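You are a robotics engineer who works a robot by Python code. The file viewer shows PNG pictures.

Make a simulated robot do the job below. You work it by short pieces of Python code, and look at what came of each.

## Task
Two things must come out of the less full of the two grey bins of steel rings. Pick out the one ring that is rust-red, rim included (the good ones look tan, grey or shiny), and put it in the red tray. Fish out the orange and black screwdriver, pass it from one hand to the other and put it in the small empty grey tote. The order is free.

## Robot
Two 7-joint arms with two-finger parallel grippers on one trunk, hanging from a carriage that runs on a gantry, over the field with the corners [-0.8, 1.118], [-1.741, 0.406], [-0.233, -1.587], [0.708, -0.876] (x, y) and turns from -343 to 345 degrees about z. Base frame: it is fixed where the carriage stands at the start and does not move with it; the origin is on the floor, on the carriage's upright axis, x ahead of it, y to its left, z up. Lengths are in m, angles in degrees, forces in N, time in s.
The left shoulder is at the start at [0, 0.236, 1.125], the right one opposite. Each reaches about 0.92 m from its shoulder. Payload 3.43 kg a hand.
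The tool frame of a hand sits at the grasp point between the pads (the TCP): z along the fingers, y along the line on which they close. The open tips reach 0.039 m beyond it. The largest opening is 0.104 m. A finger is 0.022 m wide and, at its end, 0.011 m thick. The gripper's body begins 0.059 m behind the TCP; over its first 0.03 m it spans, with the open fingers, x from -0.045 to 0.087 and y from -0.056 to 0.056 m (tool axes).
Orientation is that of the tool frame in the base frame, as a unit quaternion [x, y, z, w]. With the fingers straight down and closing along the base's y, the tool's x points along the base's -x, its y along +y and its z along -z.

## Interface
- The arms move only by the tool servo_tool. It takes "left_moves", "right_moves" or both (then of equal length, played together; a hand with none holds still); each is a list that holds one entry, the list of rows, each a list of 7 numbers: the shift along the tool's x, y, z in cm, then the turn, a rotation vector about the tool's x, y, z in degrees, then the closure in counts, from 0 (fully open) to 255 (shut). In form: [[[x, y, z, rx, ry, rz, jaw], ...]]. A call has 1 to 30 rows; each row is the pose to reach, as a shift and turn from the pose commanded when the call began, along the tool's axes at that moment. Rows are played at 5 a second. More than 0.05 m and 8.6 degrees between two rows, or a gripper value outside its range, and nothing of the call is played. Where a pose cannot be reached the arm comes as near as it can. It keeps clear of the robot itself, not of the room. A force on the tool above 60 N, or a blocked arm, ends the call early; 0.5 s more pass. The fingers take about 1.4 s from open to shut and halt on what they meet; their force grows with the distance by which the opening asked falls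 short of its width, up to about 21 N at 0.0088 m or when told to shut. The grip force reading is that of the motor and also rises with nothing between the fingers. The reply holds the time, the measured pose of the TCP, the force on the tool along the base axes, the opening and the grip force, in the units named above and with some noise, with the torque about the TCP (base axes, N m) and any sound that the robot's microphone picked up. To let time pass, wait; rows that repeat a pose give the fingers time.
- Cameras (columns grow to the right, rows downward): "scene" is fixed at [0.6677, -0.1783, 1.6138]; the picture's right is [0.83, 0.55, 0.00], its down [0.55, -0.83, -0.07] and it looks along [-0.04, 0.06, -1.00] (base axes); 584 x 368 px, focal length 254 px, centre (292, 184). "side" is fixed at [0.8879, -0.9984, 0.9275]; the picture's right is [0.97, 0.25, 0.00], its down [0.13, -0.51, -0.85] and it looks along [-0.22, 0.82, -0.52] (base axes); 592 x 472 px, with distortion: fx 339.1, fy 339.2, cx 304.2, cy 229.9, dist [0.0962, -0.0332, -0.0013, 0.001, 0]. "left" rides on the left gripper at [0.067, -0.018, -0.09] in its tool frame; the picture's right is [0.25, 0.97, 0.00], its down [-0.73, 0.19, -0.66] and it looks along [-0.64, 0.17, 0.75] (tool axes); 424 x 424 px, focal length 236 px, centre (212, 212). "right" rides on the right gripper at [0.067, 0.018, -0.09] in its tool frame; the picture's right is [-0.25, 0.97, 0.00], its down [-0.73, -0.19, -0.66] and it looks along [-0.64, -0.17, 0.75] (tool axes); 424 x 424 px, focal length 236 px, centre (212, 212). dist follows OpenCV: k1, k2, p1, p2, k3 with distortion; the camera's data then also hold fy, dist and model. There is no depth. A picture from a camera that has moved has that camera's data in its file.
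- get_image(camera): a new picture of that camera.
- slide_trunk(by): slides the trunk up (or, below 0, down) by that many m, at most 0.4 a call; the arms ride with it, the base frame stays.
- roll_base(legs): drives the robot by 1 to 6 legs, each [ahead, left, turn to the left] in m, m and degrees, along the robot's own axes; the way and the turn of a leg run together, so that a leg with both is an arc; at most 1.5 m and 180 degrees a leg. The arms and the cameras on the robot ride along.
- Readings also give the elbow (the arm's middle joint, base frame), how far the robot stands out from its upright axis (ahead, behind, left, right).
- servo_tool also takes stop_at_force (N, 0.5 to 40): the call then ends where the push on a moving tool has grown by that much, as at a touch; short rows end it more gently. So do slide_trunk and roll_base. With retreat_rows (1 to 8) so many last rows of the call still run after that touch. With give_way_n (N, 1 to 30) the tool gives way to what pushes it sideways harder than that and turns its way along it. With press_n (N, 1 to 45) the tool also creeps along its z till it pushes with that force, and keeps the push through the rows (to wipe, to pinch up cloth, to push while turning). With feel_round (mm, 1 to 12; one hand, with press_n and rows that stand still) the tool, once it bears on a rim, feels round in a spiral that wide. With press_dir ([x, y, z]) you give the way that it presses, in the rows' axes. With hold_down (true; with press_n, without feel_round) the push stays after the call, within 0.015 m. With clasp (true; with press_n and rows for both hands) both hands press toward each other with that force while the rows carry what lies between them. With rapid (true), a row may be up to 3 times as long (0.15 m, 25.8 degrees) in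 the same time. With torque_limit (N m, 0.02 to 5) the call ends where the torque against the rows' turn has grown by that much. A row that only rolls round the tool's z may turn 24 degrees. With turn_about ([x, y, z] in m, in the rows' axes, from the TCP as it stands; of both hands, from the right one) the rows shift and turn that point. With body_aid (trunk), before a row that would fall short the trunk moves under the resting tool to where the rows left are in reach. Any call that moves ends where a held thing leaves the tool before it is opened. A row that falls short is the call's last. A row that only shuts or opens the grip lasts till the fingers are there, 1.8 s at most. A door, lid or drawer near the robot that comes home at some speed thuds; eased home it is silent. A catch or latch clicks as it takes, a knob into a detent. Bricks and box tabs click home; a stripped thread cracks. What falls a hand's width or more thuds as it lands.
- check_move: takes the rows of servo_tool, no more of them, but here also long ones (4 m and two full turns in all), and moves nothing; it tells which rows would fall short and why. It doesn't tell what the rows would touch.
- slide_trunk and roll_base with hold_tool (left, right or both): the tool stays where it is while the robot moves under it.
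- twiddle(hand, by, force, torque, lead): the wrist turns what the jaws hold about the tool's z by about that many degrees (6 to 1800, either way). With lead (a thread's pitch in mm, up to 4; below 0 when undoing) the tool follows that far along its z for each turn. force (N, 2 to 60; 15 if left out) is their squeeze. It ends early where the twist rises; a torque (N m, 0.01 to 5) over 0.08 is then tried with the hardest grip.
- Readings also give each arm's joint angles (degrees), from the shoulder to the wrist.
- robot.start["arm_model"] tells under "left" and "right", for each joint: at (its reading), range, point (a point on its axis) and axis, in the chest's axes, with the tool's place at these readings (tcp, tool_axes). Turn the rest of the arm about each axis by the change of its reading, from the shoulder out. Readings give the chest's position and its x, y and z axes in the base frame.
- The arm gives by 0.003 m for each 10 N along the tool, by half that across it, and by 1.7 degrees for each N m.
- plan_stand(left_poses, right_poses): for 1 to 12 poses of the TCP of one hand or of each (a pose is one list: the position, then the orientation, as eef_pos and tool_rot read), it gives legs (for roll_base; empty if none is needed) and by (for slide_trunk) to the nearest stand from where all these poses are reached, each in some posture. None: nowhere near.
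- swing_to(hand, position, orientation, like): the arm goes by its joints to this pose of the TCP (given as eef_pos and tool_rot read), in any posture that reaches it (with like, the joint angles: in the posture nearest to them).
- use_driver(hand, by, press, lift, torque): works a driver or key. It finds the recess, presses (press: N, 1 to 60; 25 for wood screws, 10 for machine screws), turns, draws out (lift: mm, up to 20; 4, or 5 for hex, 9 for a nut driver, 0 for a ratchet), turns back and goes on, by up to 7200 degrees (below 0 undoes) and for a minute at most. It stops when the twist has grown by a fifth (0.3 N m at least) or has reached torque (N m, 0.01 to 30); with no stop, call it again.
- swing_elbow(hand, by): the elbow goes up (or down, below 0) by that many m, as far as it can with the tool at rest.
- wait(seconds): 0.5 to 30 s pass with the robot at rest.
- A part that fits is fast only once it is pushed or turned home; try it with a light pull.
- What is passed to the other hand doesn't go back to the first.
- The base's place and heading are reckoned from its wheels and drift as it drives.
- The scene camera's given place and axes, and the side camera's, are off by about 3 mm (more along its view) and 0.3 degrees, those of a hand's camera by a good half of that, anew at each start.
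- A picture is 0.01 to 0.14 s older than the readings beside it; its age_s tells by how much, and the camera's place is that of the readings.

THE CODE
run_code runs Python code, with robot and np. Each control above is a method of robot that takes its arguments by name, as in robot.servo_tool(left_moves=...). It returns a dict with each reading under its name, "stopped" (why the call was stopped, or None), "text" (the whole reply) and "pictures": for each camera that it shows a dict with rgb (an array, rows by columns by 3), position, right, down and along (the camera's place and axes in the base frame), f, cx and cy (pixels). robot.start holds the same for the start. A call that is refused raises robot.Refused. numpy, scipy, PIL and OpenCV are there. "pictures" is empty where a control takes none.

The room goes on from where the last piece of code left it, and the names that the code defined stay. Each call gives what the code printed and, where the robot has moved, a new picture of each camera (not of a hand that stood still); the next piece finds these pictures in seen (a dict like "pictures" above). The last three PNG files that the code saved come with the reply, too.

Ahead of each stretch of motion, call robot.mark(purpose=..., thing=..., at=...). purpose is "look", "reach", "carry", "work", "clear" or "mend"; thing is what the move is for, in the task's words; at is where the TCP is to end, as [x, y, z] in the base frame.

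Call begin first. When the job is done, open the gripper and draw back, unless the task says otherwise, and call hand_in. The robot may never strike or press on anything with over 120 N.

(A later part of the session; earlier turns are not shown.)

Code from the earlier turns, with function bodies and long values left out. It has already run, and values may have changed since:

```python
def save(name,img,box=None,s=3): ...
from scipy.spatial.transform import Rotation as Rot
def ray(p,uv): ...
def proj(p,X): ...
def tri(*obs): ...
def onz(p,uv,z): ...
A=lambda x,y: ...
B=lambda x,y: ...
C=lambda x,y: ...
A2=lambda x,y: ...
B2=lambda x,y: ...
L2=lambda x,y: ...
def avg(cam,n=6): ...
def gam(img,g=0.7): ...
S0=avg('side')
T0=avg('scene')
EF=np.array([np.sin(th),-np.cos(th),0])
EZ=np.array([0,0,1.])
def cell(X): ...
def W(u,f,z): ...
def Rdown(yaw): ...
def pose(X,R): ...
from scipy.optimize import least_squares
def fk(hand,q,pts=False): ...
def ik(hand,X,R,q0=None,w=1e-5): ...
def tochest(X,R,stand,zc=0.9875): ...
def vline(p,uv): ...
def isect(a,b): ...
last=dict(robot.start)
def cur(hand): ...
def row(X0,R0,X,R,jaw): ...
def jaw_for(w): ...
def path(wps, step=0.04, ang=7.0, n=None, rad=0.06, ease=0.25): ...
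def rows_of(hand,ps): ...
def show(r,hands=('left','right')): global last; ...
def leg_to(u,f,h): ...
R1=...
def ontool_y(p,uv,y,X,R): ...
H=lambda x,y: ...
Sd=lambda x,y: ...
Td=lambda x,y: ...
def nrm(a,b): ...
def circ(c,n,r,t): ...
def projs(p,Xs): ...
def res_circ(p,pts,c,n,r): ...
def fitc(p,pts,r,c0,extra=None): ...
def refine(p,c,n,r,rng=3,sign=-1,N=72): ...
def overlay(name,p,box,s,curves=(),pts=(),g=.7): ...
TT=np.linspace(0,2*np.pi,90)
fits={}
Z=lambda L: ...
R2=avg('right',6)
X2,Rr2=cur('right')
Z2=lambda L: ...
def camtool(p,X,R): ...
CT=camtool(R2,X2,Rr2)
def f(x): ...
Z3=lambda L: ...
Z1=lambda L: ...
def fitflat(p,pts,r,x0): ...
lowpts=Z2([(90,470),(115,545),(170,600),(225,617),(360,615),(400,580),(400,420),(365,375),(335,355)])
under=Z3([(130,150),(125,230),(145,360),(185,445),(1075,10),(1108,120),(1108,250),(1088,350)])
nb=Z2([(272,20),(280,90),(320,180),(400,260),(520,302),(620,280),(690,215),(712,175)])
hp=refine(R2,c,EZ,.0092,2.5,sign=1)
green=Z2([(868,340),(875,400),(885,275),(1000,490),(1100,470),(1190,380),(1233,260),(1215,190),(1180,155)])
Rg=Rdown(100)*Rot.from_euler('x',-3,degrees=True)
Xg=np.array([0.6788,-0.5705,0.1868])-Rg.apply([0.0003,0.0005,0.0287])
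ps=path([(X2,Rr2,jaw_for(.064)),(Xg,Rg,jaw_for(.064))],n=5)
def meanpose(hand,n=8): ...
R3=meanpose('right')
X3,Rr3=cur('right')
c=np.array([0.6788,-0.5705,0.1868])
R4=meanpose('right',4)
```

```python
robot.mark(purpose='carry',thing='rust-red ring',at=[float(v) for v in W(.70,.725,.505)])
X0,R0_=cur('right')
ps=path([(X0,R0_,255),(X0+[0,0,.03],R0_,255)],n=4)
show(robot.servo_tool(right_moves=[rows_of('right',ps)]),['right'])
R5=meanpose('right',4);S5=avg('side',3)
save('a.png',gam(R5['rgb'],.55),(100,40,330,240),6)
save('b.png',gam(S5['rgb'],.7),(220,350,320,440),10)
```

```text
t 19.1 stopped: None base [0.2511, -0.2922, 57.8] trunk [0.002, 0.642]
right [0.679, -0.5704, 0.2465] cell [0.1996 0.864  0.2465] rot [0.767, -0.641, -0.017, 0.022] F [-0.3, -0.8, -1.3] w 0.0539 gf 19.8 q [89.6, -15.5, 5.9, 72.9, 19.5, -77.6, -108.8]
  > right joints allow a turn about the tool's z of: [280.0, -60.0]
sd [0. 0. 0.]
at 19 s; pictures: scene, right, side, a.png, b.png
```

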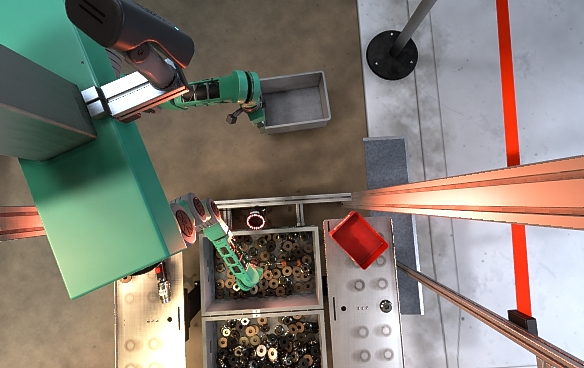

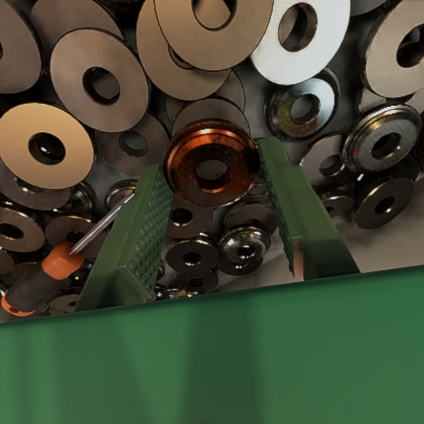

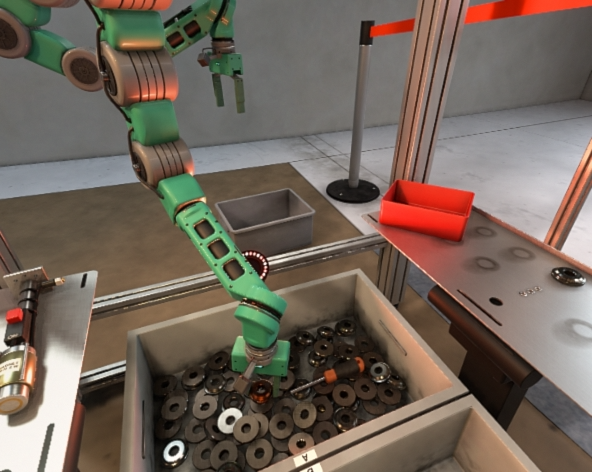

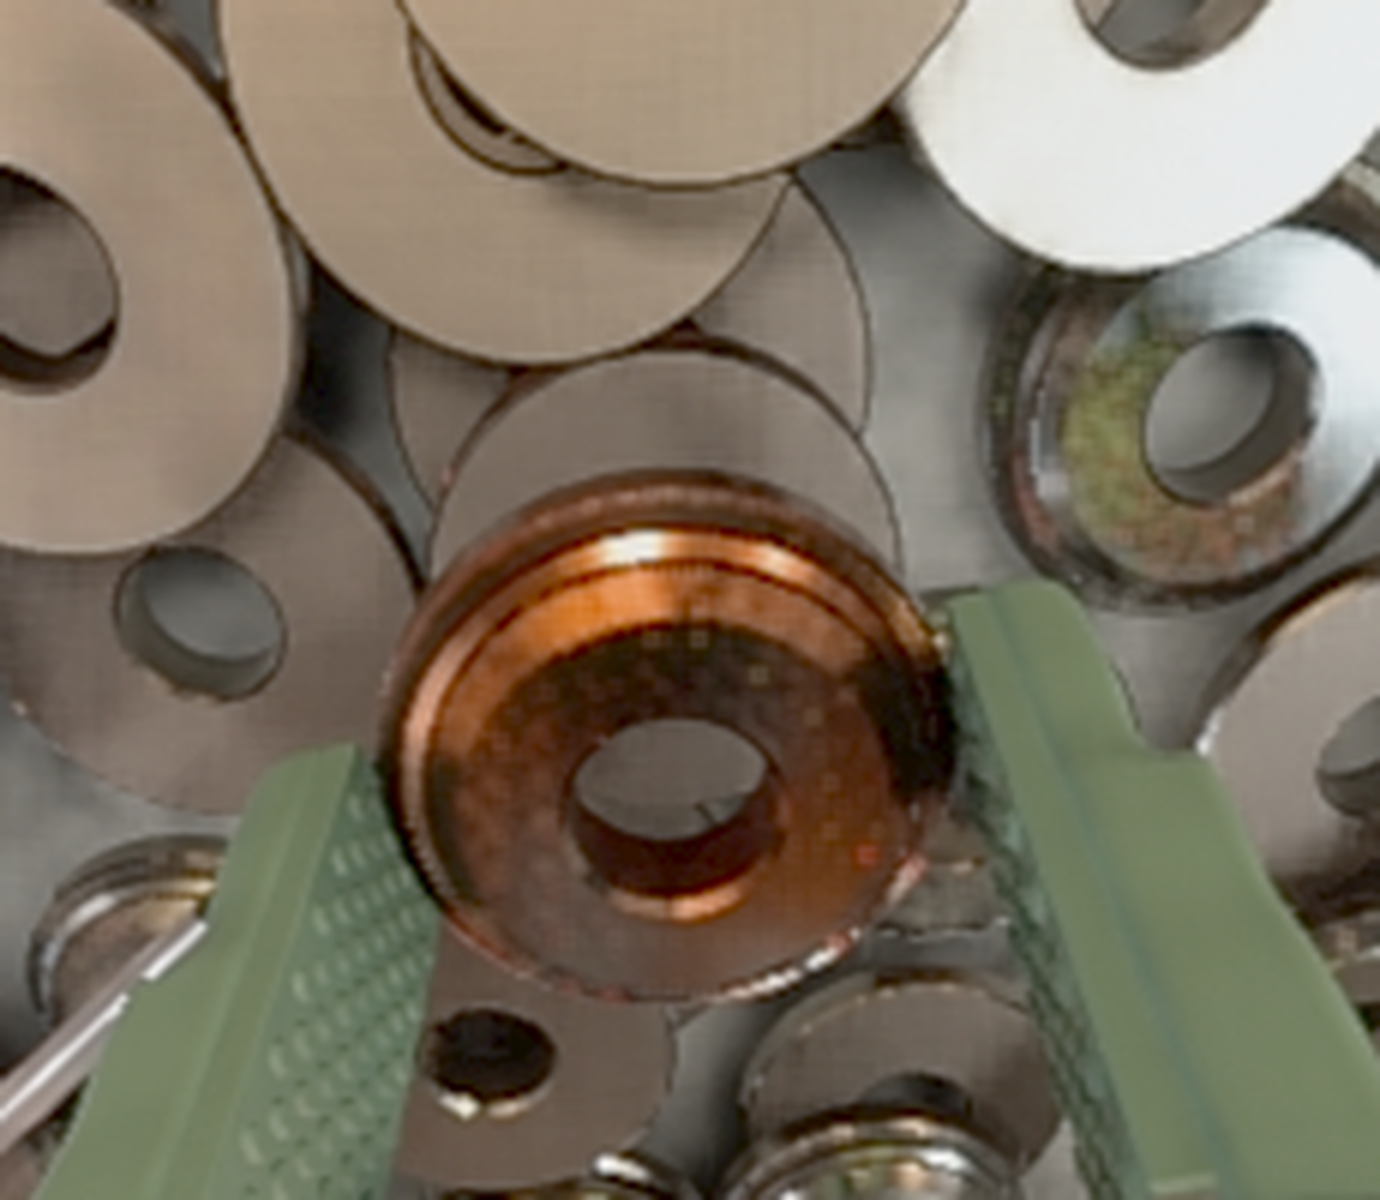

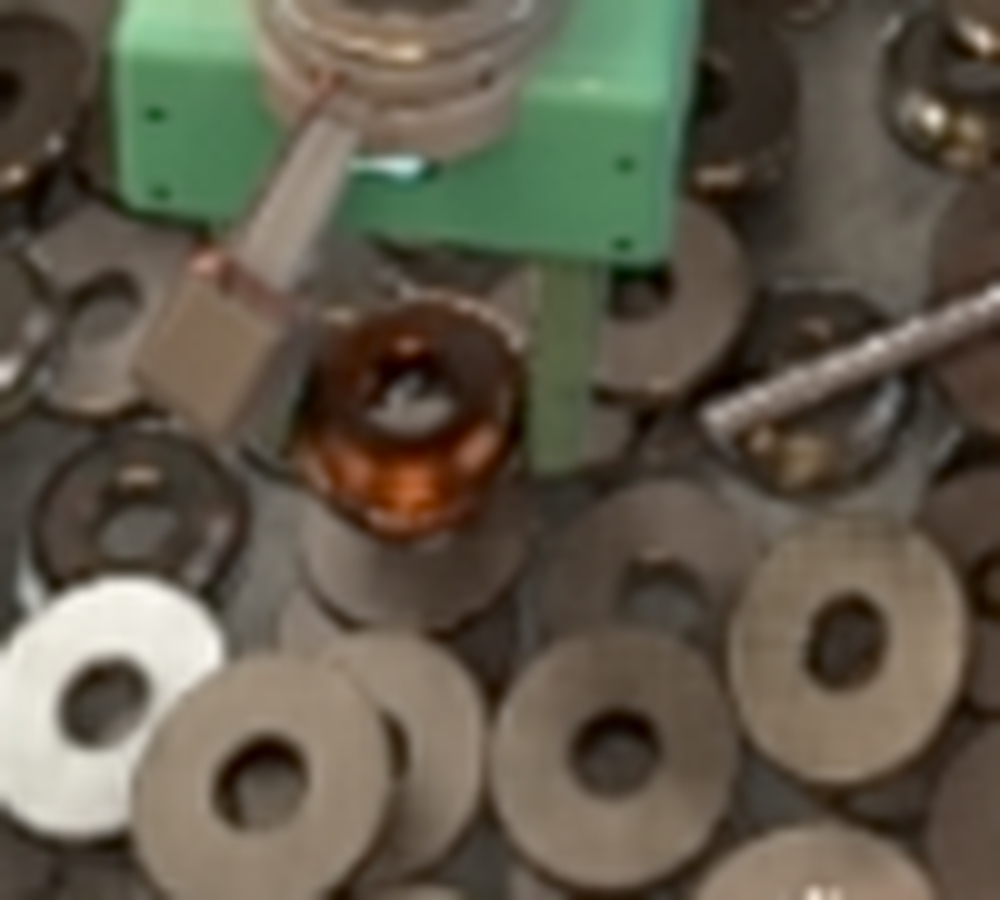

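```python
X0,R0_=cur('right')
tl=Rot.from_euler('x',-3,degrees=True)
ps=path([(X0,R0_,255),(W(.22,.855,.43),Rdown(97)*tl,255),(W(.50,.78,.625),Rdown(85)*tl,255),(W(.70,.722,.625),Rdown(78)*tl,255),(W(.70,.722,.53),Rdown(78)*tl,255)],n=30,rad=0.08,ease=.2)
rows=rows_of('right',ps);print(max(np.linalg.norm(ps[i+1][0]-ps[i][0]) for i in range(29)))
print(np.array([cell(p[0]) for p in ps])[14:])
ck=robot.check_move(right_moves=[rows])['text'];print(ck)
if 'every row' in ck:
    show(robot.servo_tool(right_moves=[rows]),['right'])
```

```text
0.03335550301176027
[[0.4005 0.8066 0.5557]
 [0.4273 0.7995 0.5744]
 [0.4545 0.7922 0.5922]
 [0.4835 0.7842 0.6066]
 [0.514  0.7757 0.617 ]
 [0.5455 0.7667 0.6231]
 [0.5775 0.7575 0.625 ]
 [0.6095 0.7482 0.625 ]
 [0.6415 0.739  0.6242]
 [0.6727 0.7299 0.6172]
 [0.6951 0.7234 0.5984]
 [0.7    0.722  0.5743]
 [0.7    0.722  0.5549]
 [0.7    0.722  0.541 ]
 [0.7    0.722  0.5327]
 [0.7    0.722  0.53  ]]
every row is in reach
t 25.4 stopped: None base [0.2512, -0.2922, 57.8] trunk [0.002, 0.642]
right [0.9963, -0.1566, 0.527] cell [0.7019 0.7242 0.527 ] rot [-0.627, 0.779, 0.022, -0.018] F [0.1, 0.3, -1.6] w 0.0539 gf 19.7 q [33.2, 33.8, 18.5, 37.6, 39.0, -112.9, -15.9]
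  > right joints allow a turn about the tool's z of: [190.0, -150.0]
at 25 s; pictures: scene, right, side
```

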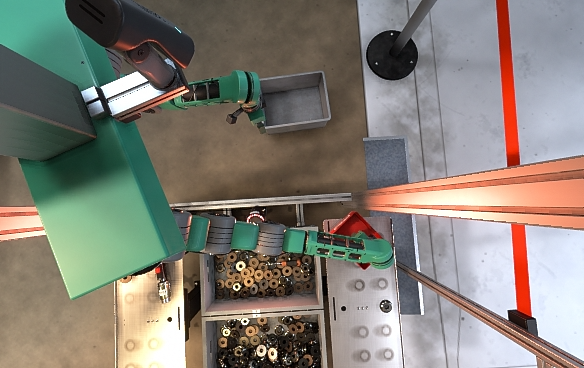

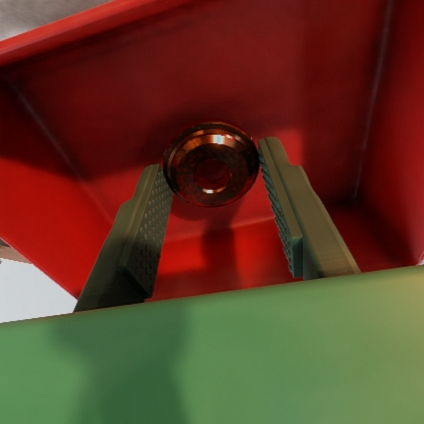

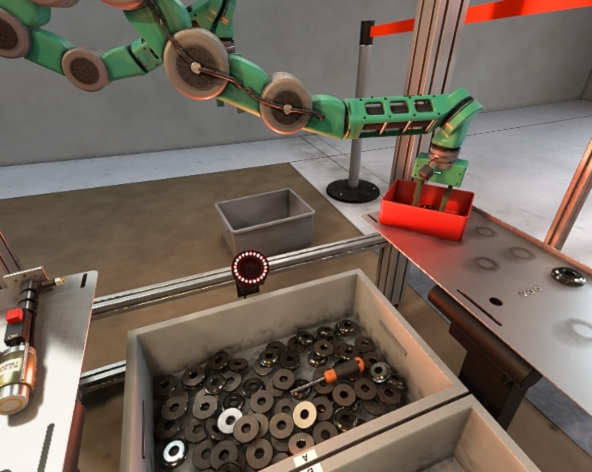

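```python
X0,R0_=cur('right')
ps=[(X0+[0,0,-d],R0_,255) for d in (.005,.010,.014,.018,.021,.024,.027,.030)]
show(robot.servo_tool(right_moves=[rows_of('right',ps)],stop_at_force=3.5),['right'])
R6=meanpose('right',2)
save('a.png',gam(R6['rgb'],.6),(100,60,330,260),5)
```

```text
t 27.4 stopped: stopped in row 7 (right hand): the force on the tool changed by as much as was asked; the commanded pose now lies on the row's line, as far along as the tool got base [0.2511, -0.2922, 57.8] trunk [0.002, 0.642]
right [0.9988, -0.1581, 0.5061] cell [0.703  0.7269 0.5061] rot [-0.627, 0.779, 0.022, -0.018] F [-1.3, 0.0, 2.1] w 0.0539 gf 20.2 q [33.2, 36.0, 15.3, 35.3, 36.6, -108.2, -18.5]
  > right joints allow a turn about the tool's z of: [190.0, -150.0]
  > stopped in row 7 (right hand): the force on the tool changed by as much as was asked; the commanded pose now lies on the row's line, as far along as the tool got
sd [0. 0. 0.]
at 27 s; pictures: scene, right, side, a.png
```

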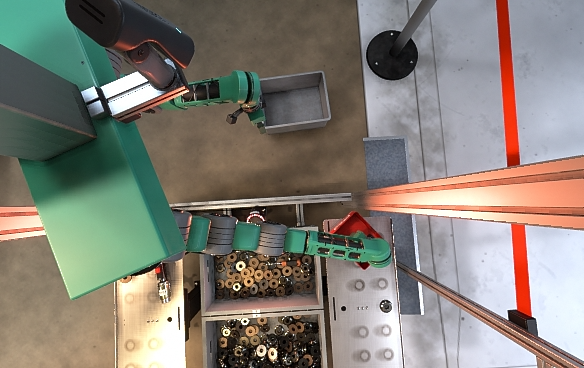

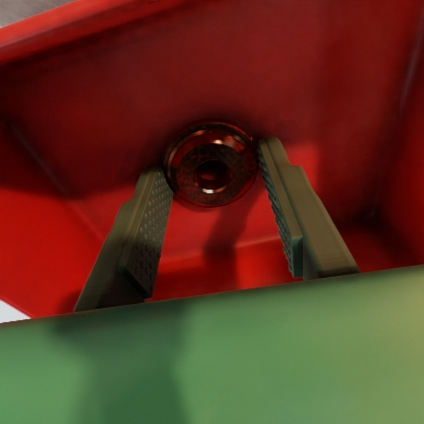

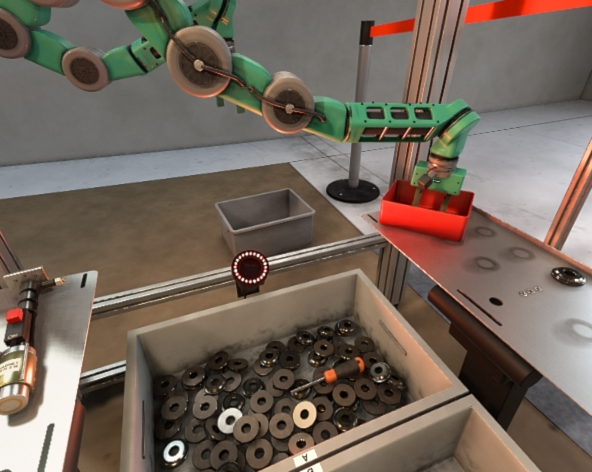

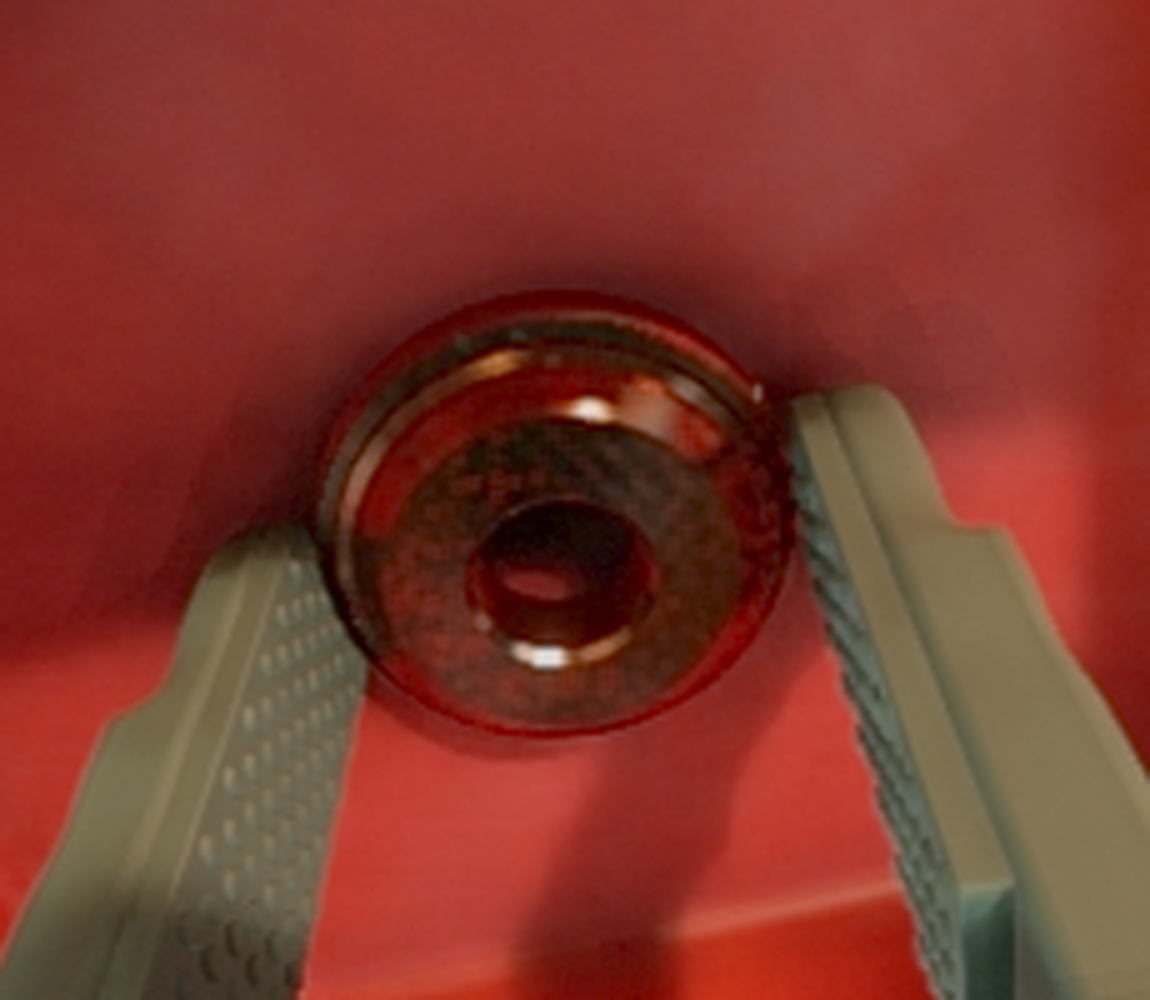

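```python
X0,R0_=cur('right')
robot.mark(purpose='clear',thing='rust-red ring',at=[float(v) for v in X0+[0,0,.03]])
j=jaw_for(.066)
ps=[(X0+[0,0,.001],R0_,j),(X0+[0,0,.002],R0_,j),(X0+[0,0,.003],R0_,j),(X0+[0,0,.005],R0_,j),(X0+[0,0,.015],R0_,j),(X0+[0,0,.035],R0_,j)]
show(robot.servo_tool(right_moves=[rows_of('right',ps)]),['right'])
R7=last['pictures']['right'];save('b.png',gam(R7['rgb'],.7),None,2)
if last['right_grip_width']>0.062:
    g=np.array([0.866,-0.444,0.22])
    robot.mark(purpose='reach',thing='orange and black screwdriver',at=[float(v) for v in g])
    X0,R0_=cur('right')
    ps=path([(X0,R0_,j),(W(.69,.73,.625),Rdown(74),j),(W(.44,.86,.60),Rdown(45),j),(W(.425,.875,.42),Rdown(37),jaw_for(.058)),(np.r_[g[:2],0.285],Rdown(37),jaw_for(.056))],rad=0.09)
    rows=rows_of('right',ps);print(len(rows));print(np.array([cell(p[0]) for p in ps]))
    ck=robot.check_move(right_moves=[rows])['text'];print(ck)
    if 'every row' in ck:
        show(robot.servo_tool(right_moves=[rows]),['right'])
        R8=meanpose('right',4);S8=avg('side',3)
        save('a.png',gam(R8['rgb'],.65),(40,0,400,300),4)
```

```text
t 28.9 stopped: None base [0.2512, -0.2922, 57.8] trunk [0.002, 0.642]
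right [0.9954, -0.1581, 0.5401] cell [0.7003 0.7248 0.5401] rot [-0.627, 0.779, 0.023, -0.017] F [0.6, -0.1, 0.0] w 0.0661 gf 0.1 q [33.2, 32.2, 21.0, 38.4, 40.3, -115.4, -14.6]
  > right joints allow a turn about the tool's z of: [190.0, -160.0]
Traceback (most recent call last):
  File "code23", line 7, in <module>
    R7=last['pictures']['right'];save('b.png',gam(R7['rgb'],.7),None,2)
       ~~~~~~~~~~~~~~~~^^^^^^^^^
KeyError: 'right'
at 29 s; pictures: scene, right, side
```

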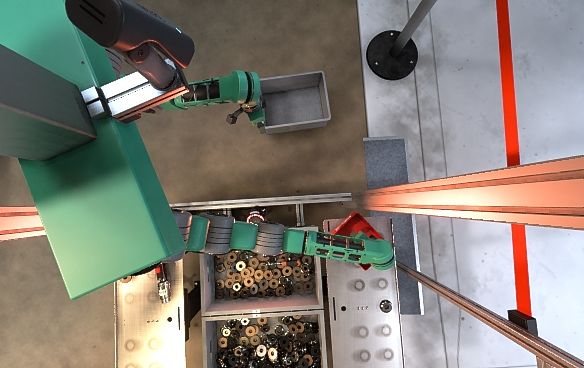

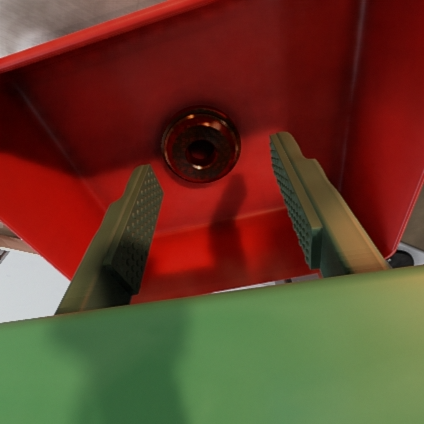

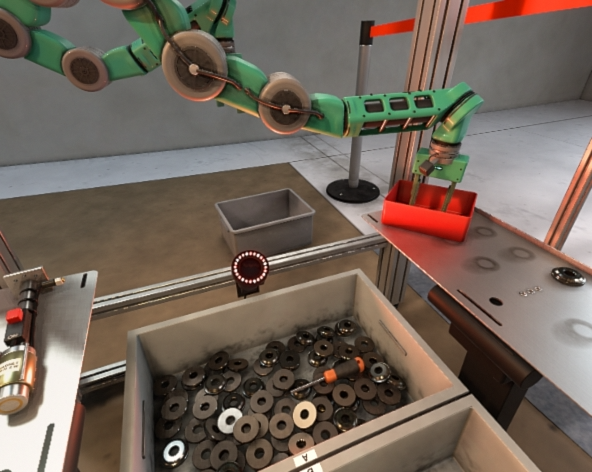

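```python
g=np.array([0.866,-0.444,0.22])
robot.mark(purpose='reach',thing='orange and black screwdriver',at=[float(v) for v in g])
X0,R0_=cur('right')
ps=path([(X0,R0_,j),(W(.69,.73,.63),Rdown(74),j),(W(.44,.86,.60),Rdown(45),j),(W(.425,.875,.42),Rdown(37),jaw_for(.058)),(np.r_[g[:2],0.285],Rdown(37),jaw_for(.056))],rad=0.09)
rows=rows_of('right',ps);print(len(rows));print(np.array([cell(p[0]) for p in ps]))
ck=robot.check_move(right_moves=[rows])['text'];print(ck)
if 'every row' in ck:
    show(robot.servo_tool(right_moves=[rows]),['right'])
    R8=meanpose('right',4);S8=avg('side',3);T8=avg('scene',3)
    save('a.png',gam(R8['rgb'],.65),(40,0,400,300),4)
    save('b.png',np.hstack([T0['rgb'][195:285,315:405],T8['rgb'][195:285,315:405]]),None,7)
```

```text
22
[[0.6999 0.725  0.5436]
 [0.6987 0.7256 0.5542]
 [0.6967 0.7266 0.5718]
 [0.6925 0.7288 0.596 ]
 [0.6716 0.7396 0.6163]
 [0.6385 0.7568 0.6221]
 [0.6041 0.7747 0.6197]
 [0.5698 0.7925 0.6156]
 [0.5354 0.8104 0.6115]
 [0.5013 0.8282 0.6061]
 [0.4699 0.845  0.5911]
 [0.4465 0.8581 0.5633]
 [0.4347 0.8657 0.5272]
 [0.4308 0.8692 0.4887]
 [0.4282 0.8719 0.45  ]
 [0.4262 0.8738 0.4112]
 [0.4252 0.875  0.3732]
 [0.425  0.8753 0.3414]
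 [0.425  0.8754 0.3167]
 [0.425  0.8754 0.2991]
 [0.425  0.8755 0.2885]
 [0.425  0.8755 0.285 ]]
every row is in reach
t 33.8 stopped: None base [0.2511, -0.2922, 57.8] trunk [0.002, 0.642]
right [0.8692, -0.445, 0.284] cell [0.427  0.8782 0.284 ] rot [-0.318, 0.948, -0.003, 0.0] F [-0.2, 0.7, -0.2] w 0.0563 gf 0.0 q [61.5, 1.5, 16.4, 49.1, 22.2, -79.0, -18.2]
  > right joints allow a turn about the tool's z of: [190.0, -150.0]
sd [0. 0. 0.]
at 34 s; pictures: scene, right, side, a.png, b.png
```

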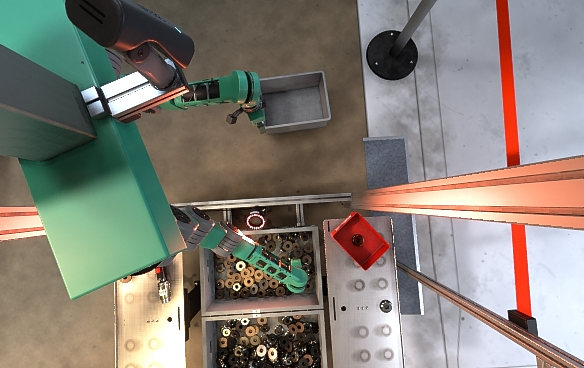

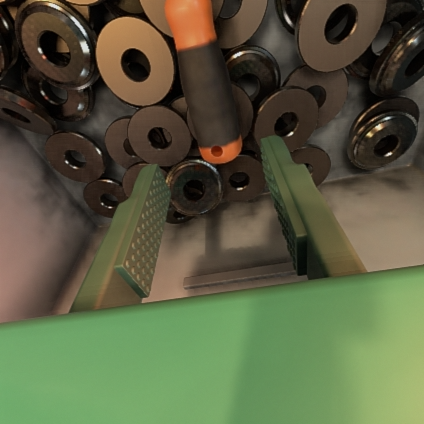

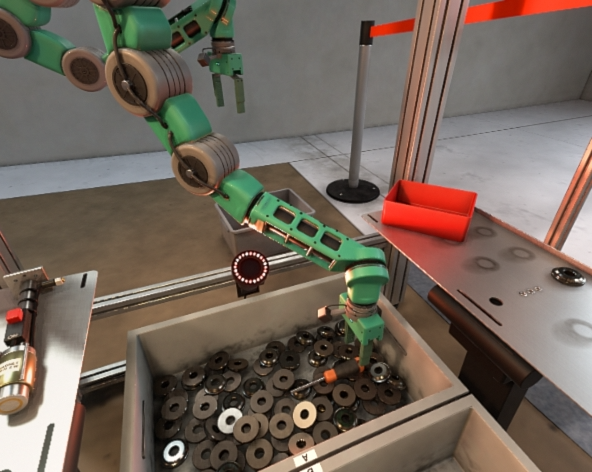

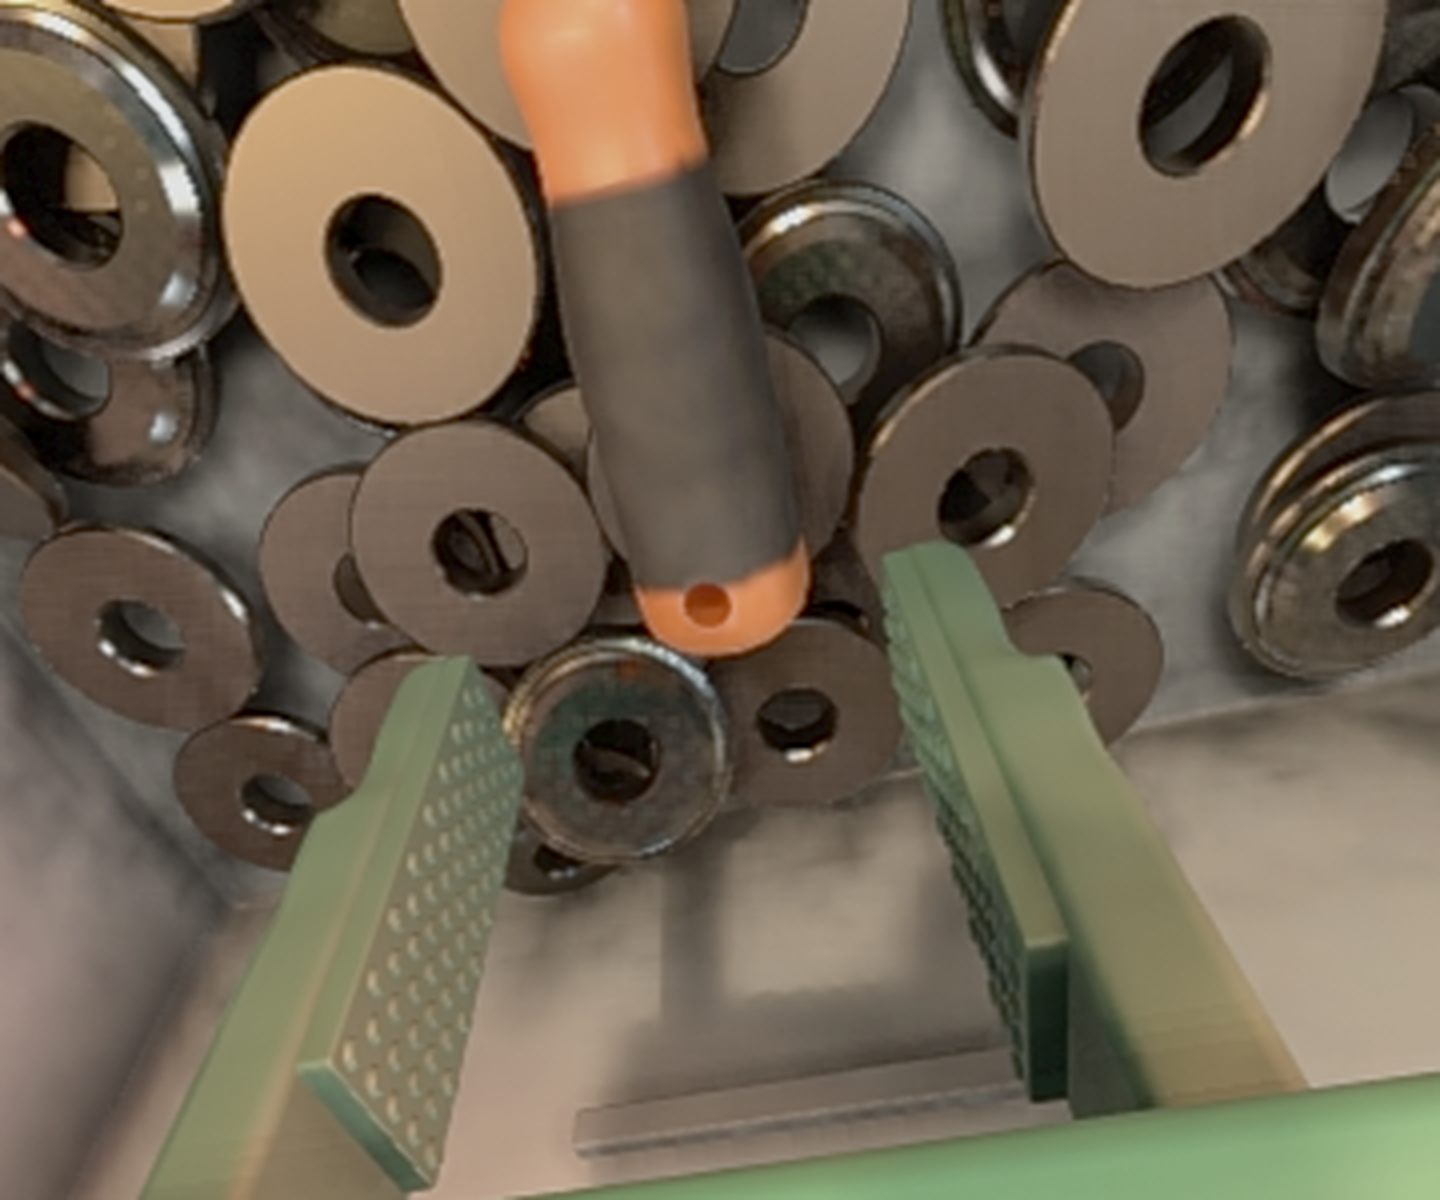

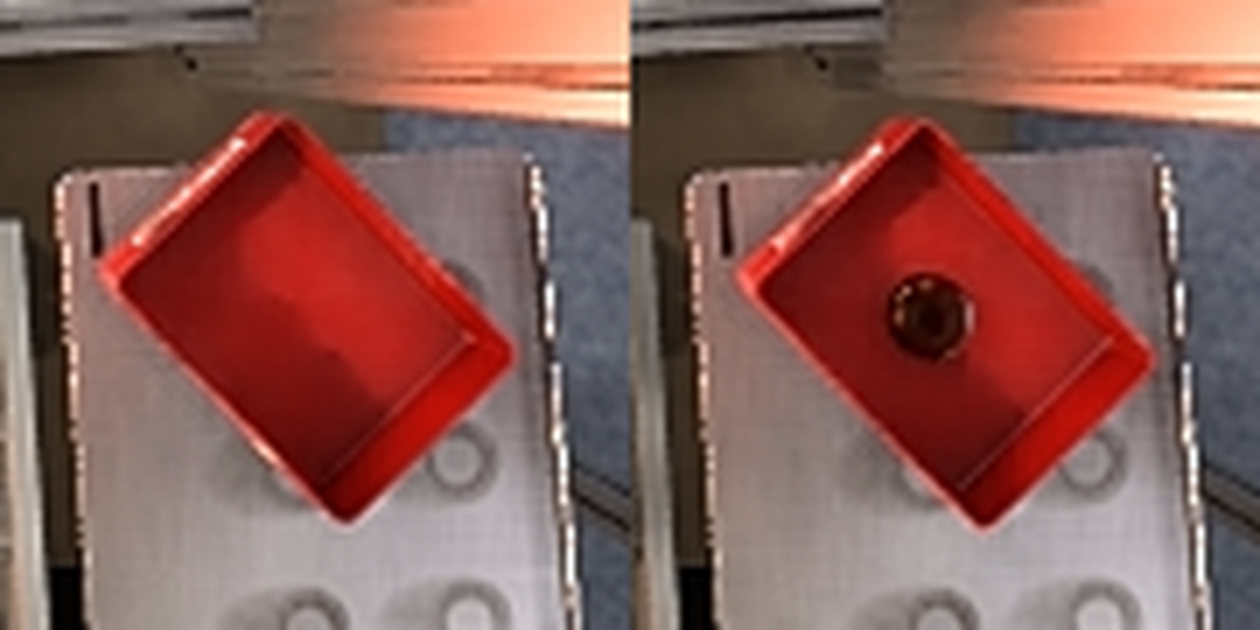

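```python
Z8=lambda L:np.array(L,float)/4+(40,0)
for nme,pts,x0 in [('left',[(352,520),(400,437),(480,420),(570,465),(606,560),(520,667),(400,630)],(.89,-.47,.185)),('right',[(858,520),(895,415),(1000,358),(1090,385),(1114,455),(1085,560),(1020,610)],(.83,-.40,.185)),('tan2',[(225,215),(270,95),(350,67),(470,115),(538,270),(500,385),(420,424),(290,360)],(.853,-.51,.185)),('under',[(590,440),(590,490),(612,555),(785,335),(830,380),(853,460),(840,520)],(.86,-.44,.185))]:
    s=least_squares(lambda y:np.r_[res_circ(R8,Z8(pts),y[:3],nrm(*y[3:5]),.0261),y[3:5]*1],np.r_[x0,0,0]);print(nme,s.x,cell(s.x[:3]))
def axis_pt(p,a,b,z):
    o,d1=ray(p,a);_,d2=ray(p,b);d=d1+d2;d/=np.linalg.norm(d);s=(z-o[2])/d[2];return o+s*d,s*np.sin(np.arccos(d1@d2)/2)*2
for a,b in [((503,40),(686,-2)),((553,207),(712,160)),((568,320),(745,262)),((595,440),(782,380)),((636,590),(806,535))]:
    X,dia=axis_pt(R8,Z8(a),Z8(b),.201);print(cell(X),dia)
print('hole',cell(tri((R8,Z8((708,605))),Sd(1116,126))[0]),tri((R8,Z8((708,605))),Sd(1116,126))[1])
print('collar edge',[ (cell(t[0]),t[1]) for t in [tri((R8,Z8((632,184))),Sd(937,215),(R1,(263/3.3,740/3.3)))]])
print('shaft root',[ (cell(t[0]),t[1]) for t in [tri(Sd(862,246),(R1,(308/3.3,686/3.3)))]])
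print('tip',cell(onz(R1,(527/3.3,477/3.3),.195)))
def seg(a,b,n=20): return np.linspace(a,b,n)
cv=[]
for u in (0.35,0.375,0.40,0.425,0.45):
    c=W(u,0.876,.201);cv.append((np.array([c+.016*(np.cos(t)*EF+np.sin(t)*EZ) for t in TT]),(0,255,0)))
overlay('a.png',R8,(130,0,310,190),6,cv)
overlay('b.png',R1,(20,140,170,280),7,cv)
overlay('c.png',S0,(285,345,385,405),12,cv)
```

```text
left [ 0.8981 -0.4801  0.1862 -0.092  -0.0155] [0.429  0.9236 0.1862]
right [ 0.8493 -0.3881  0.1827 -0.1257 -0.0108] [0.4453 0.8208 0.1827]
tan2 [ 0.8532 -0.5081  0.1862 -0.0194  0.0006] [0.3763 0.919  0.1862]
under [ 0.8629 -0.4407  0.19   -0.2785  0.1165] [0.4245 0.871  0.19  ]
[0.3558 0.8735 0.201 ] 0.025743106635015535
[0.375  0.8738 0.201 ] 0.024778711782302974
[0.3896 0.8743 0.201 ] 0.029582351939474352
[0.4083 0.8738 0.201 ] 0.03361317967449862
[0.4368 0.8747 0.201 ] 0.034037000408741525
hole [0.437  0.8772 0.2179] [0.0005 0.0005]
collar edge [(array([0.3751, 0.8743, 0.2031]), array([0.0007, 0.0006, 0.0006]))]
shaft root [(array([0.3482, 0.8753, 0.2002]), array([0.0012, 0.0012]))]
tip [0.2449 0.8748 0.195 ]
at 34 s; pictures: a.png, b.png, c.png
```

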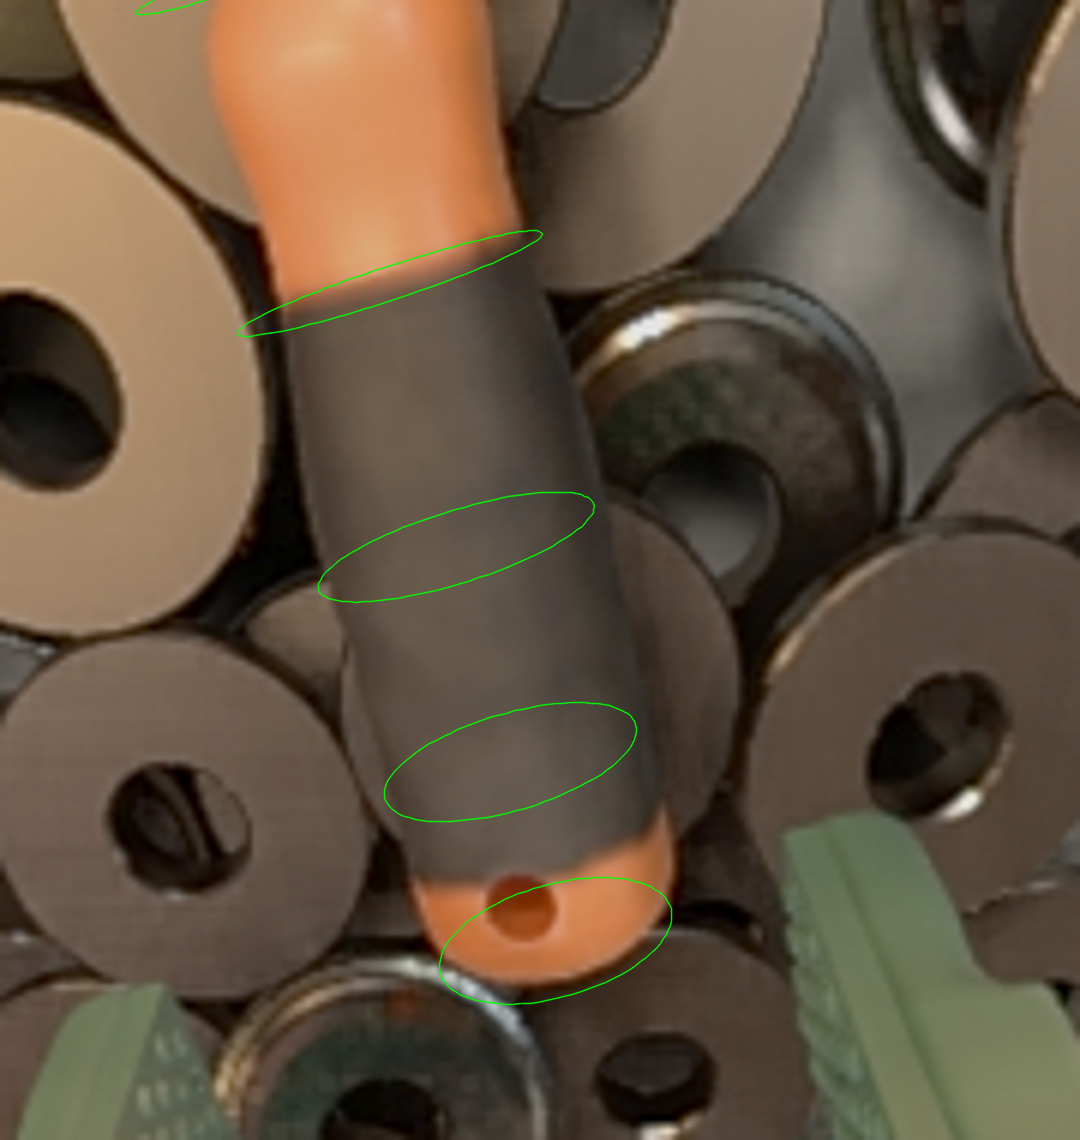

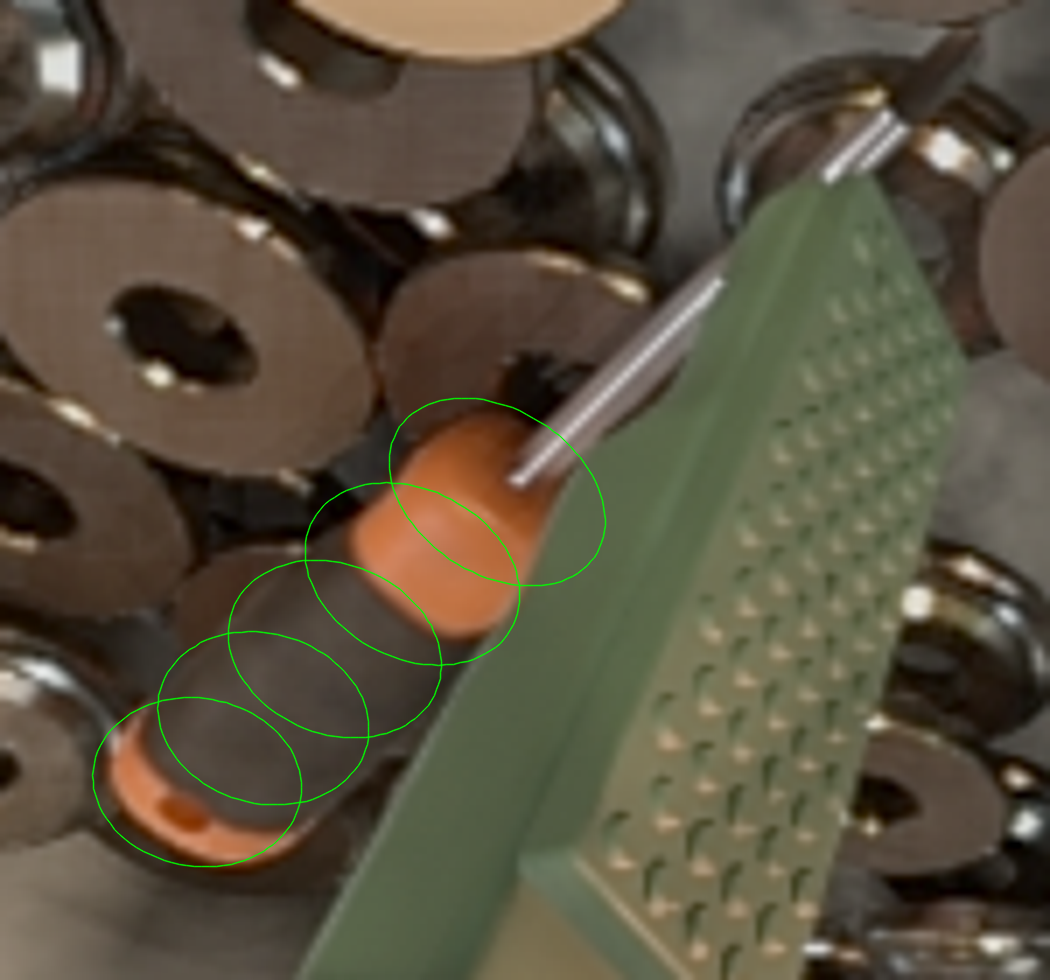

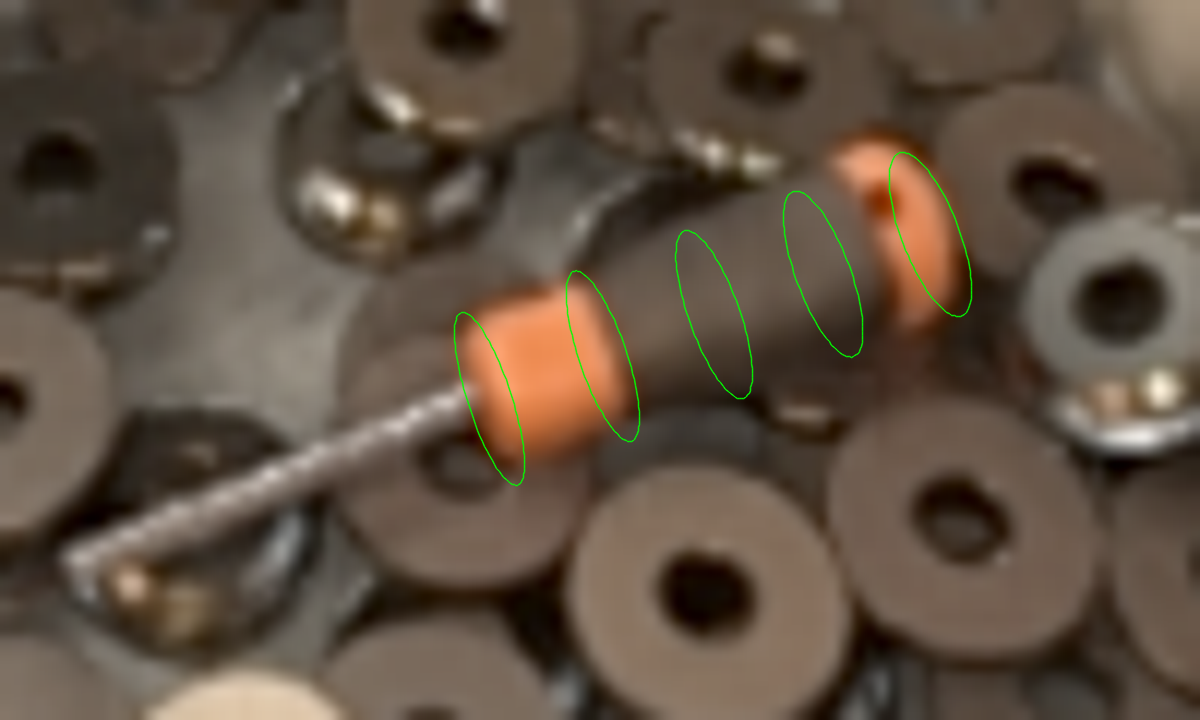

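```python
X0,R0_=cur('right')
Xt=R8['position']-R0_.apply([0.067,0.018,-0.09]);print(X0,Xt)
X0=(X0+Xt)/2
g=W(0.421,0.8748,0.2205);Rs=Rdown(36.5)
ps=path([(X0,R0_,jaw_for(.056)),(g+[0,0,.012],Rs,jaw_for(.052))],n=5)
show(robot.servo_tool(right_moves=[[row(X0,R0_,*p) for p in ps+[(g+[0,0,.005],Rs,jaw_for(.052)),(g,Rs,jaw_for(.052))]]]),['right'])
if not last['stopped'] and abs(last['right_contact_force'][2])<4:
    show(robot.servo_tool(right_moves=[[[0,0,0,0,0,0,255],[0,0,0,0,0,0,255]]]),['right'])
R9=meanpose('right',3);X9,Rr9=cur('right')
save('a.png',gam(R9['rgb'],.65),(60,0,380,300),4)
```

```text
[ 0.8692 -0.445   0.284 ] [ 0.8692 -0.4454  0.284 ]
t 35.6 stopped: None base [0.2512, -0.2922, 57.8] trunk [0.002, 0.642]
right [0.8612, -0.4443, 0.2215] cell [0.421  0.8728 0.2215] rot [-0.314, 0.949, -0.001, 0.004] F [0.7, -0.6, -0.1] w 0.0519 gf 0.0 q [61.6, 14.7, 5.3, 33.8, 17.0, -62.6, -23.5]
  > right joints allow a turn about the tool's z of: [190.0, -150.0]
t 36.7 stopped: None base [0.2512, -0.2922, 57.8] trunk [0.002, 0.642]
right [0.8614, -0.4443, 0.2215] cell [0.4212 0.8729 0.2215] rot [-0.314, 0.949, -0.001, 0.004] F [-0.6, -0.5, -0.5] w 0.0339 gf 20.7 q [61.6, 14.7, 5.3, 33.8, 17.0, -62.5, -23.5]
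  > right joints allow a turn about the tool's z of: [190.0, -150.0]
sd [0. 0. 0.]
at 37 s; pictures: scene, right, side, a.png
```

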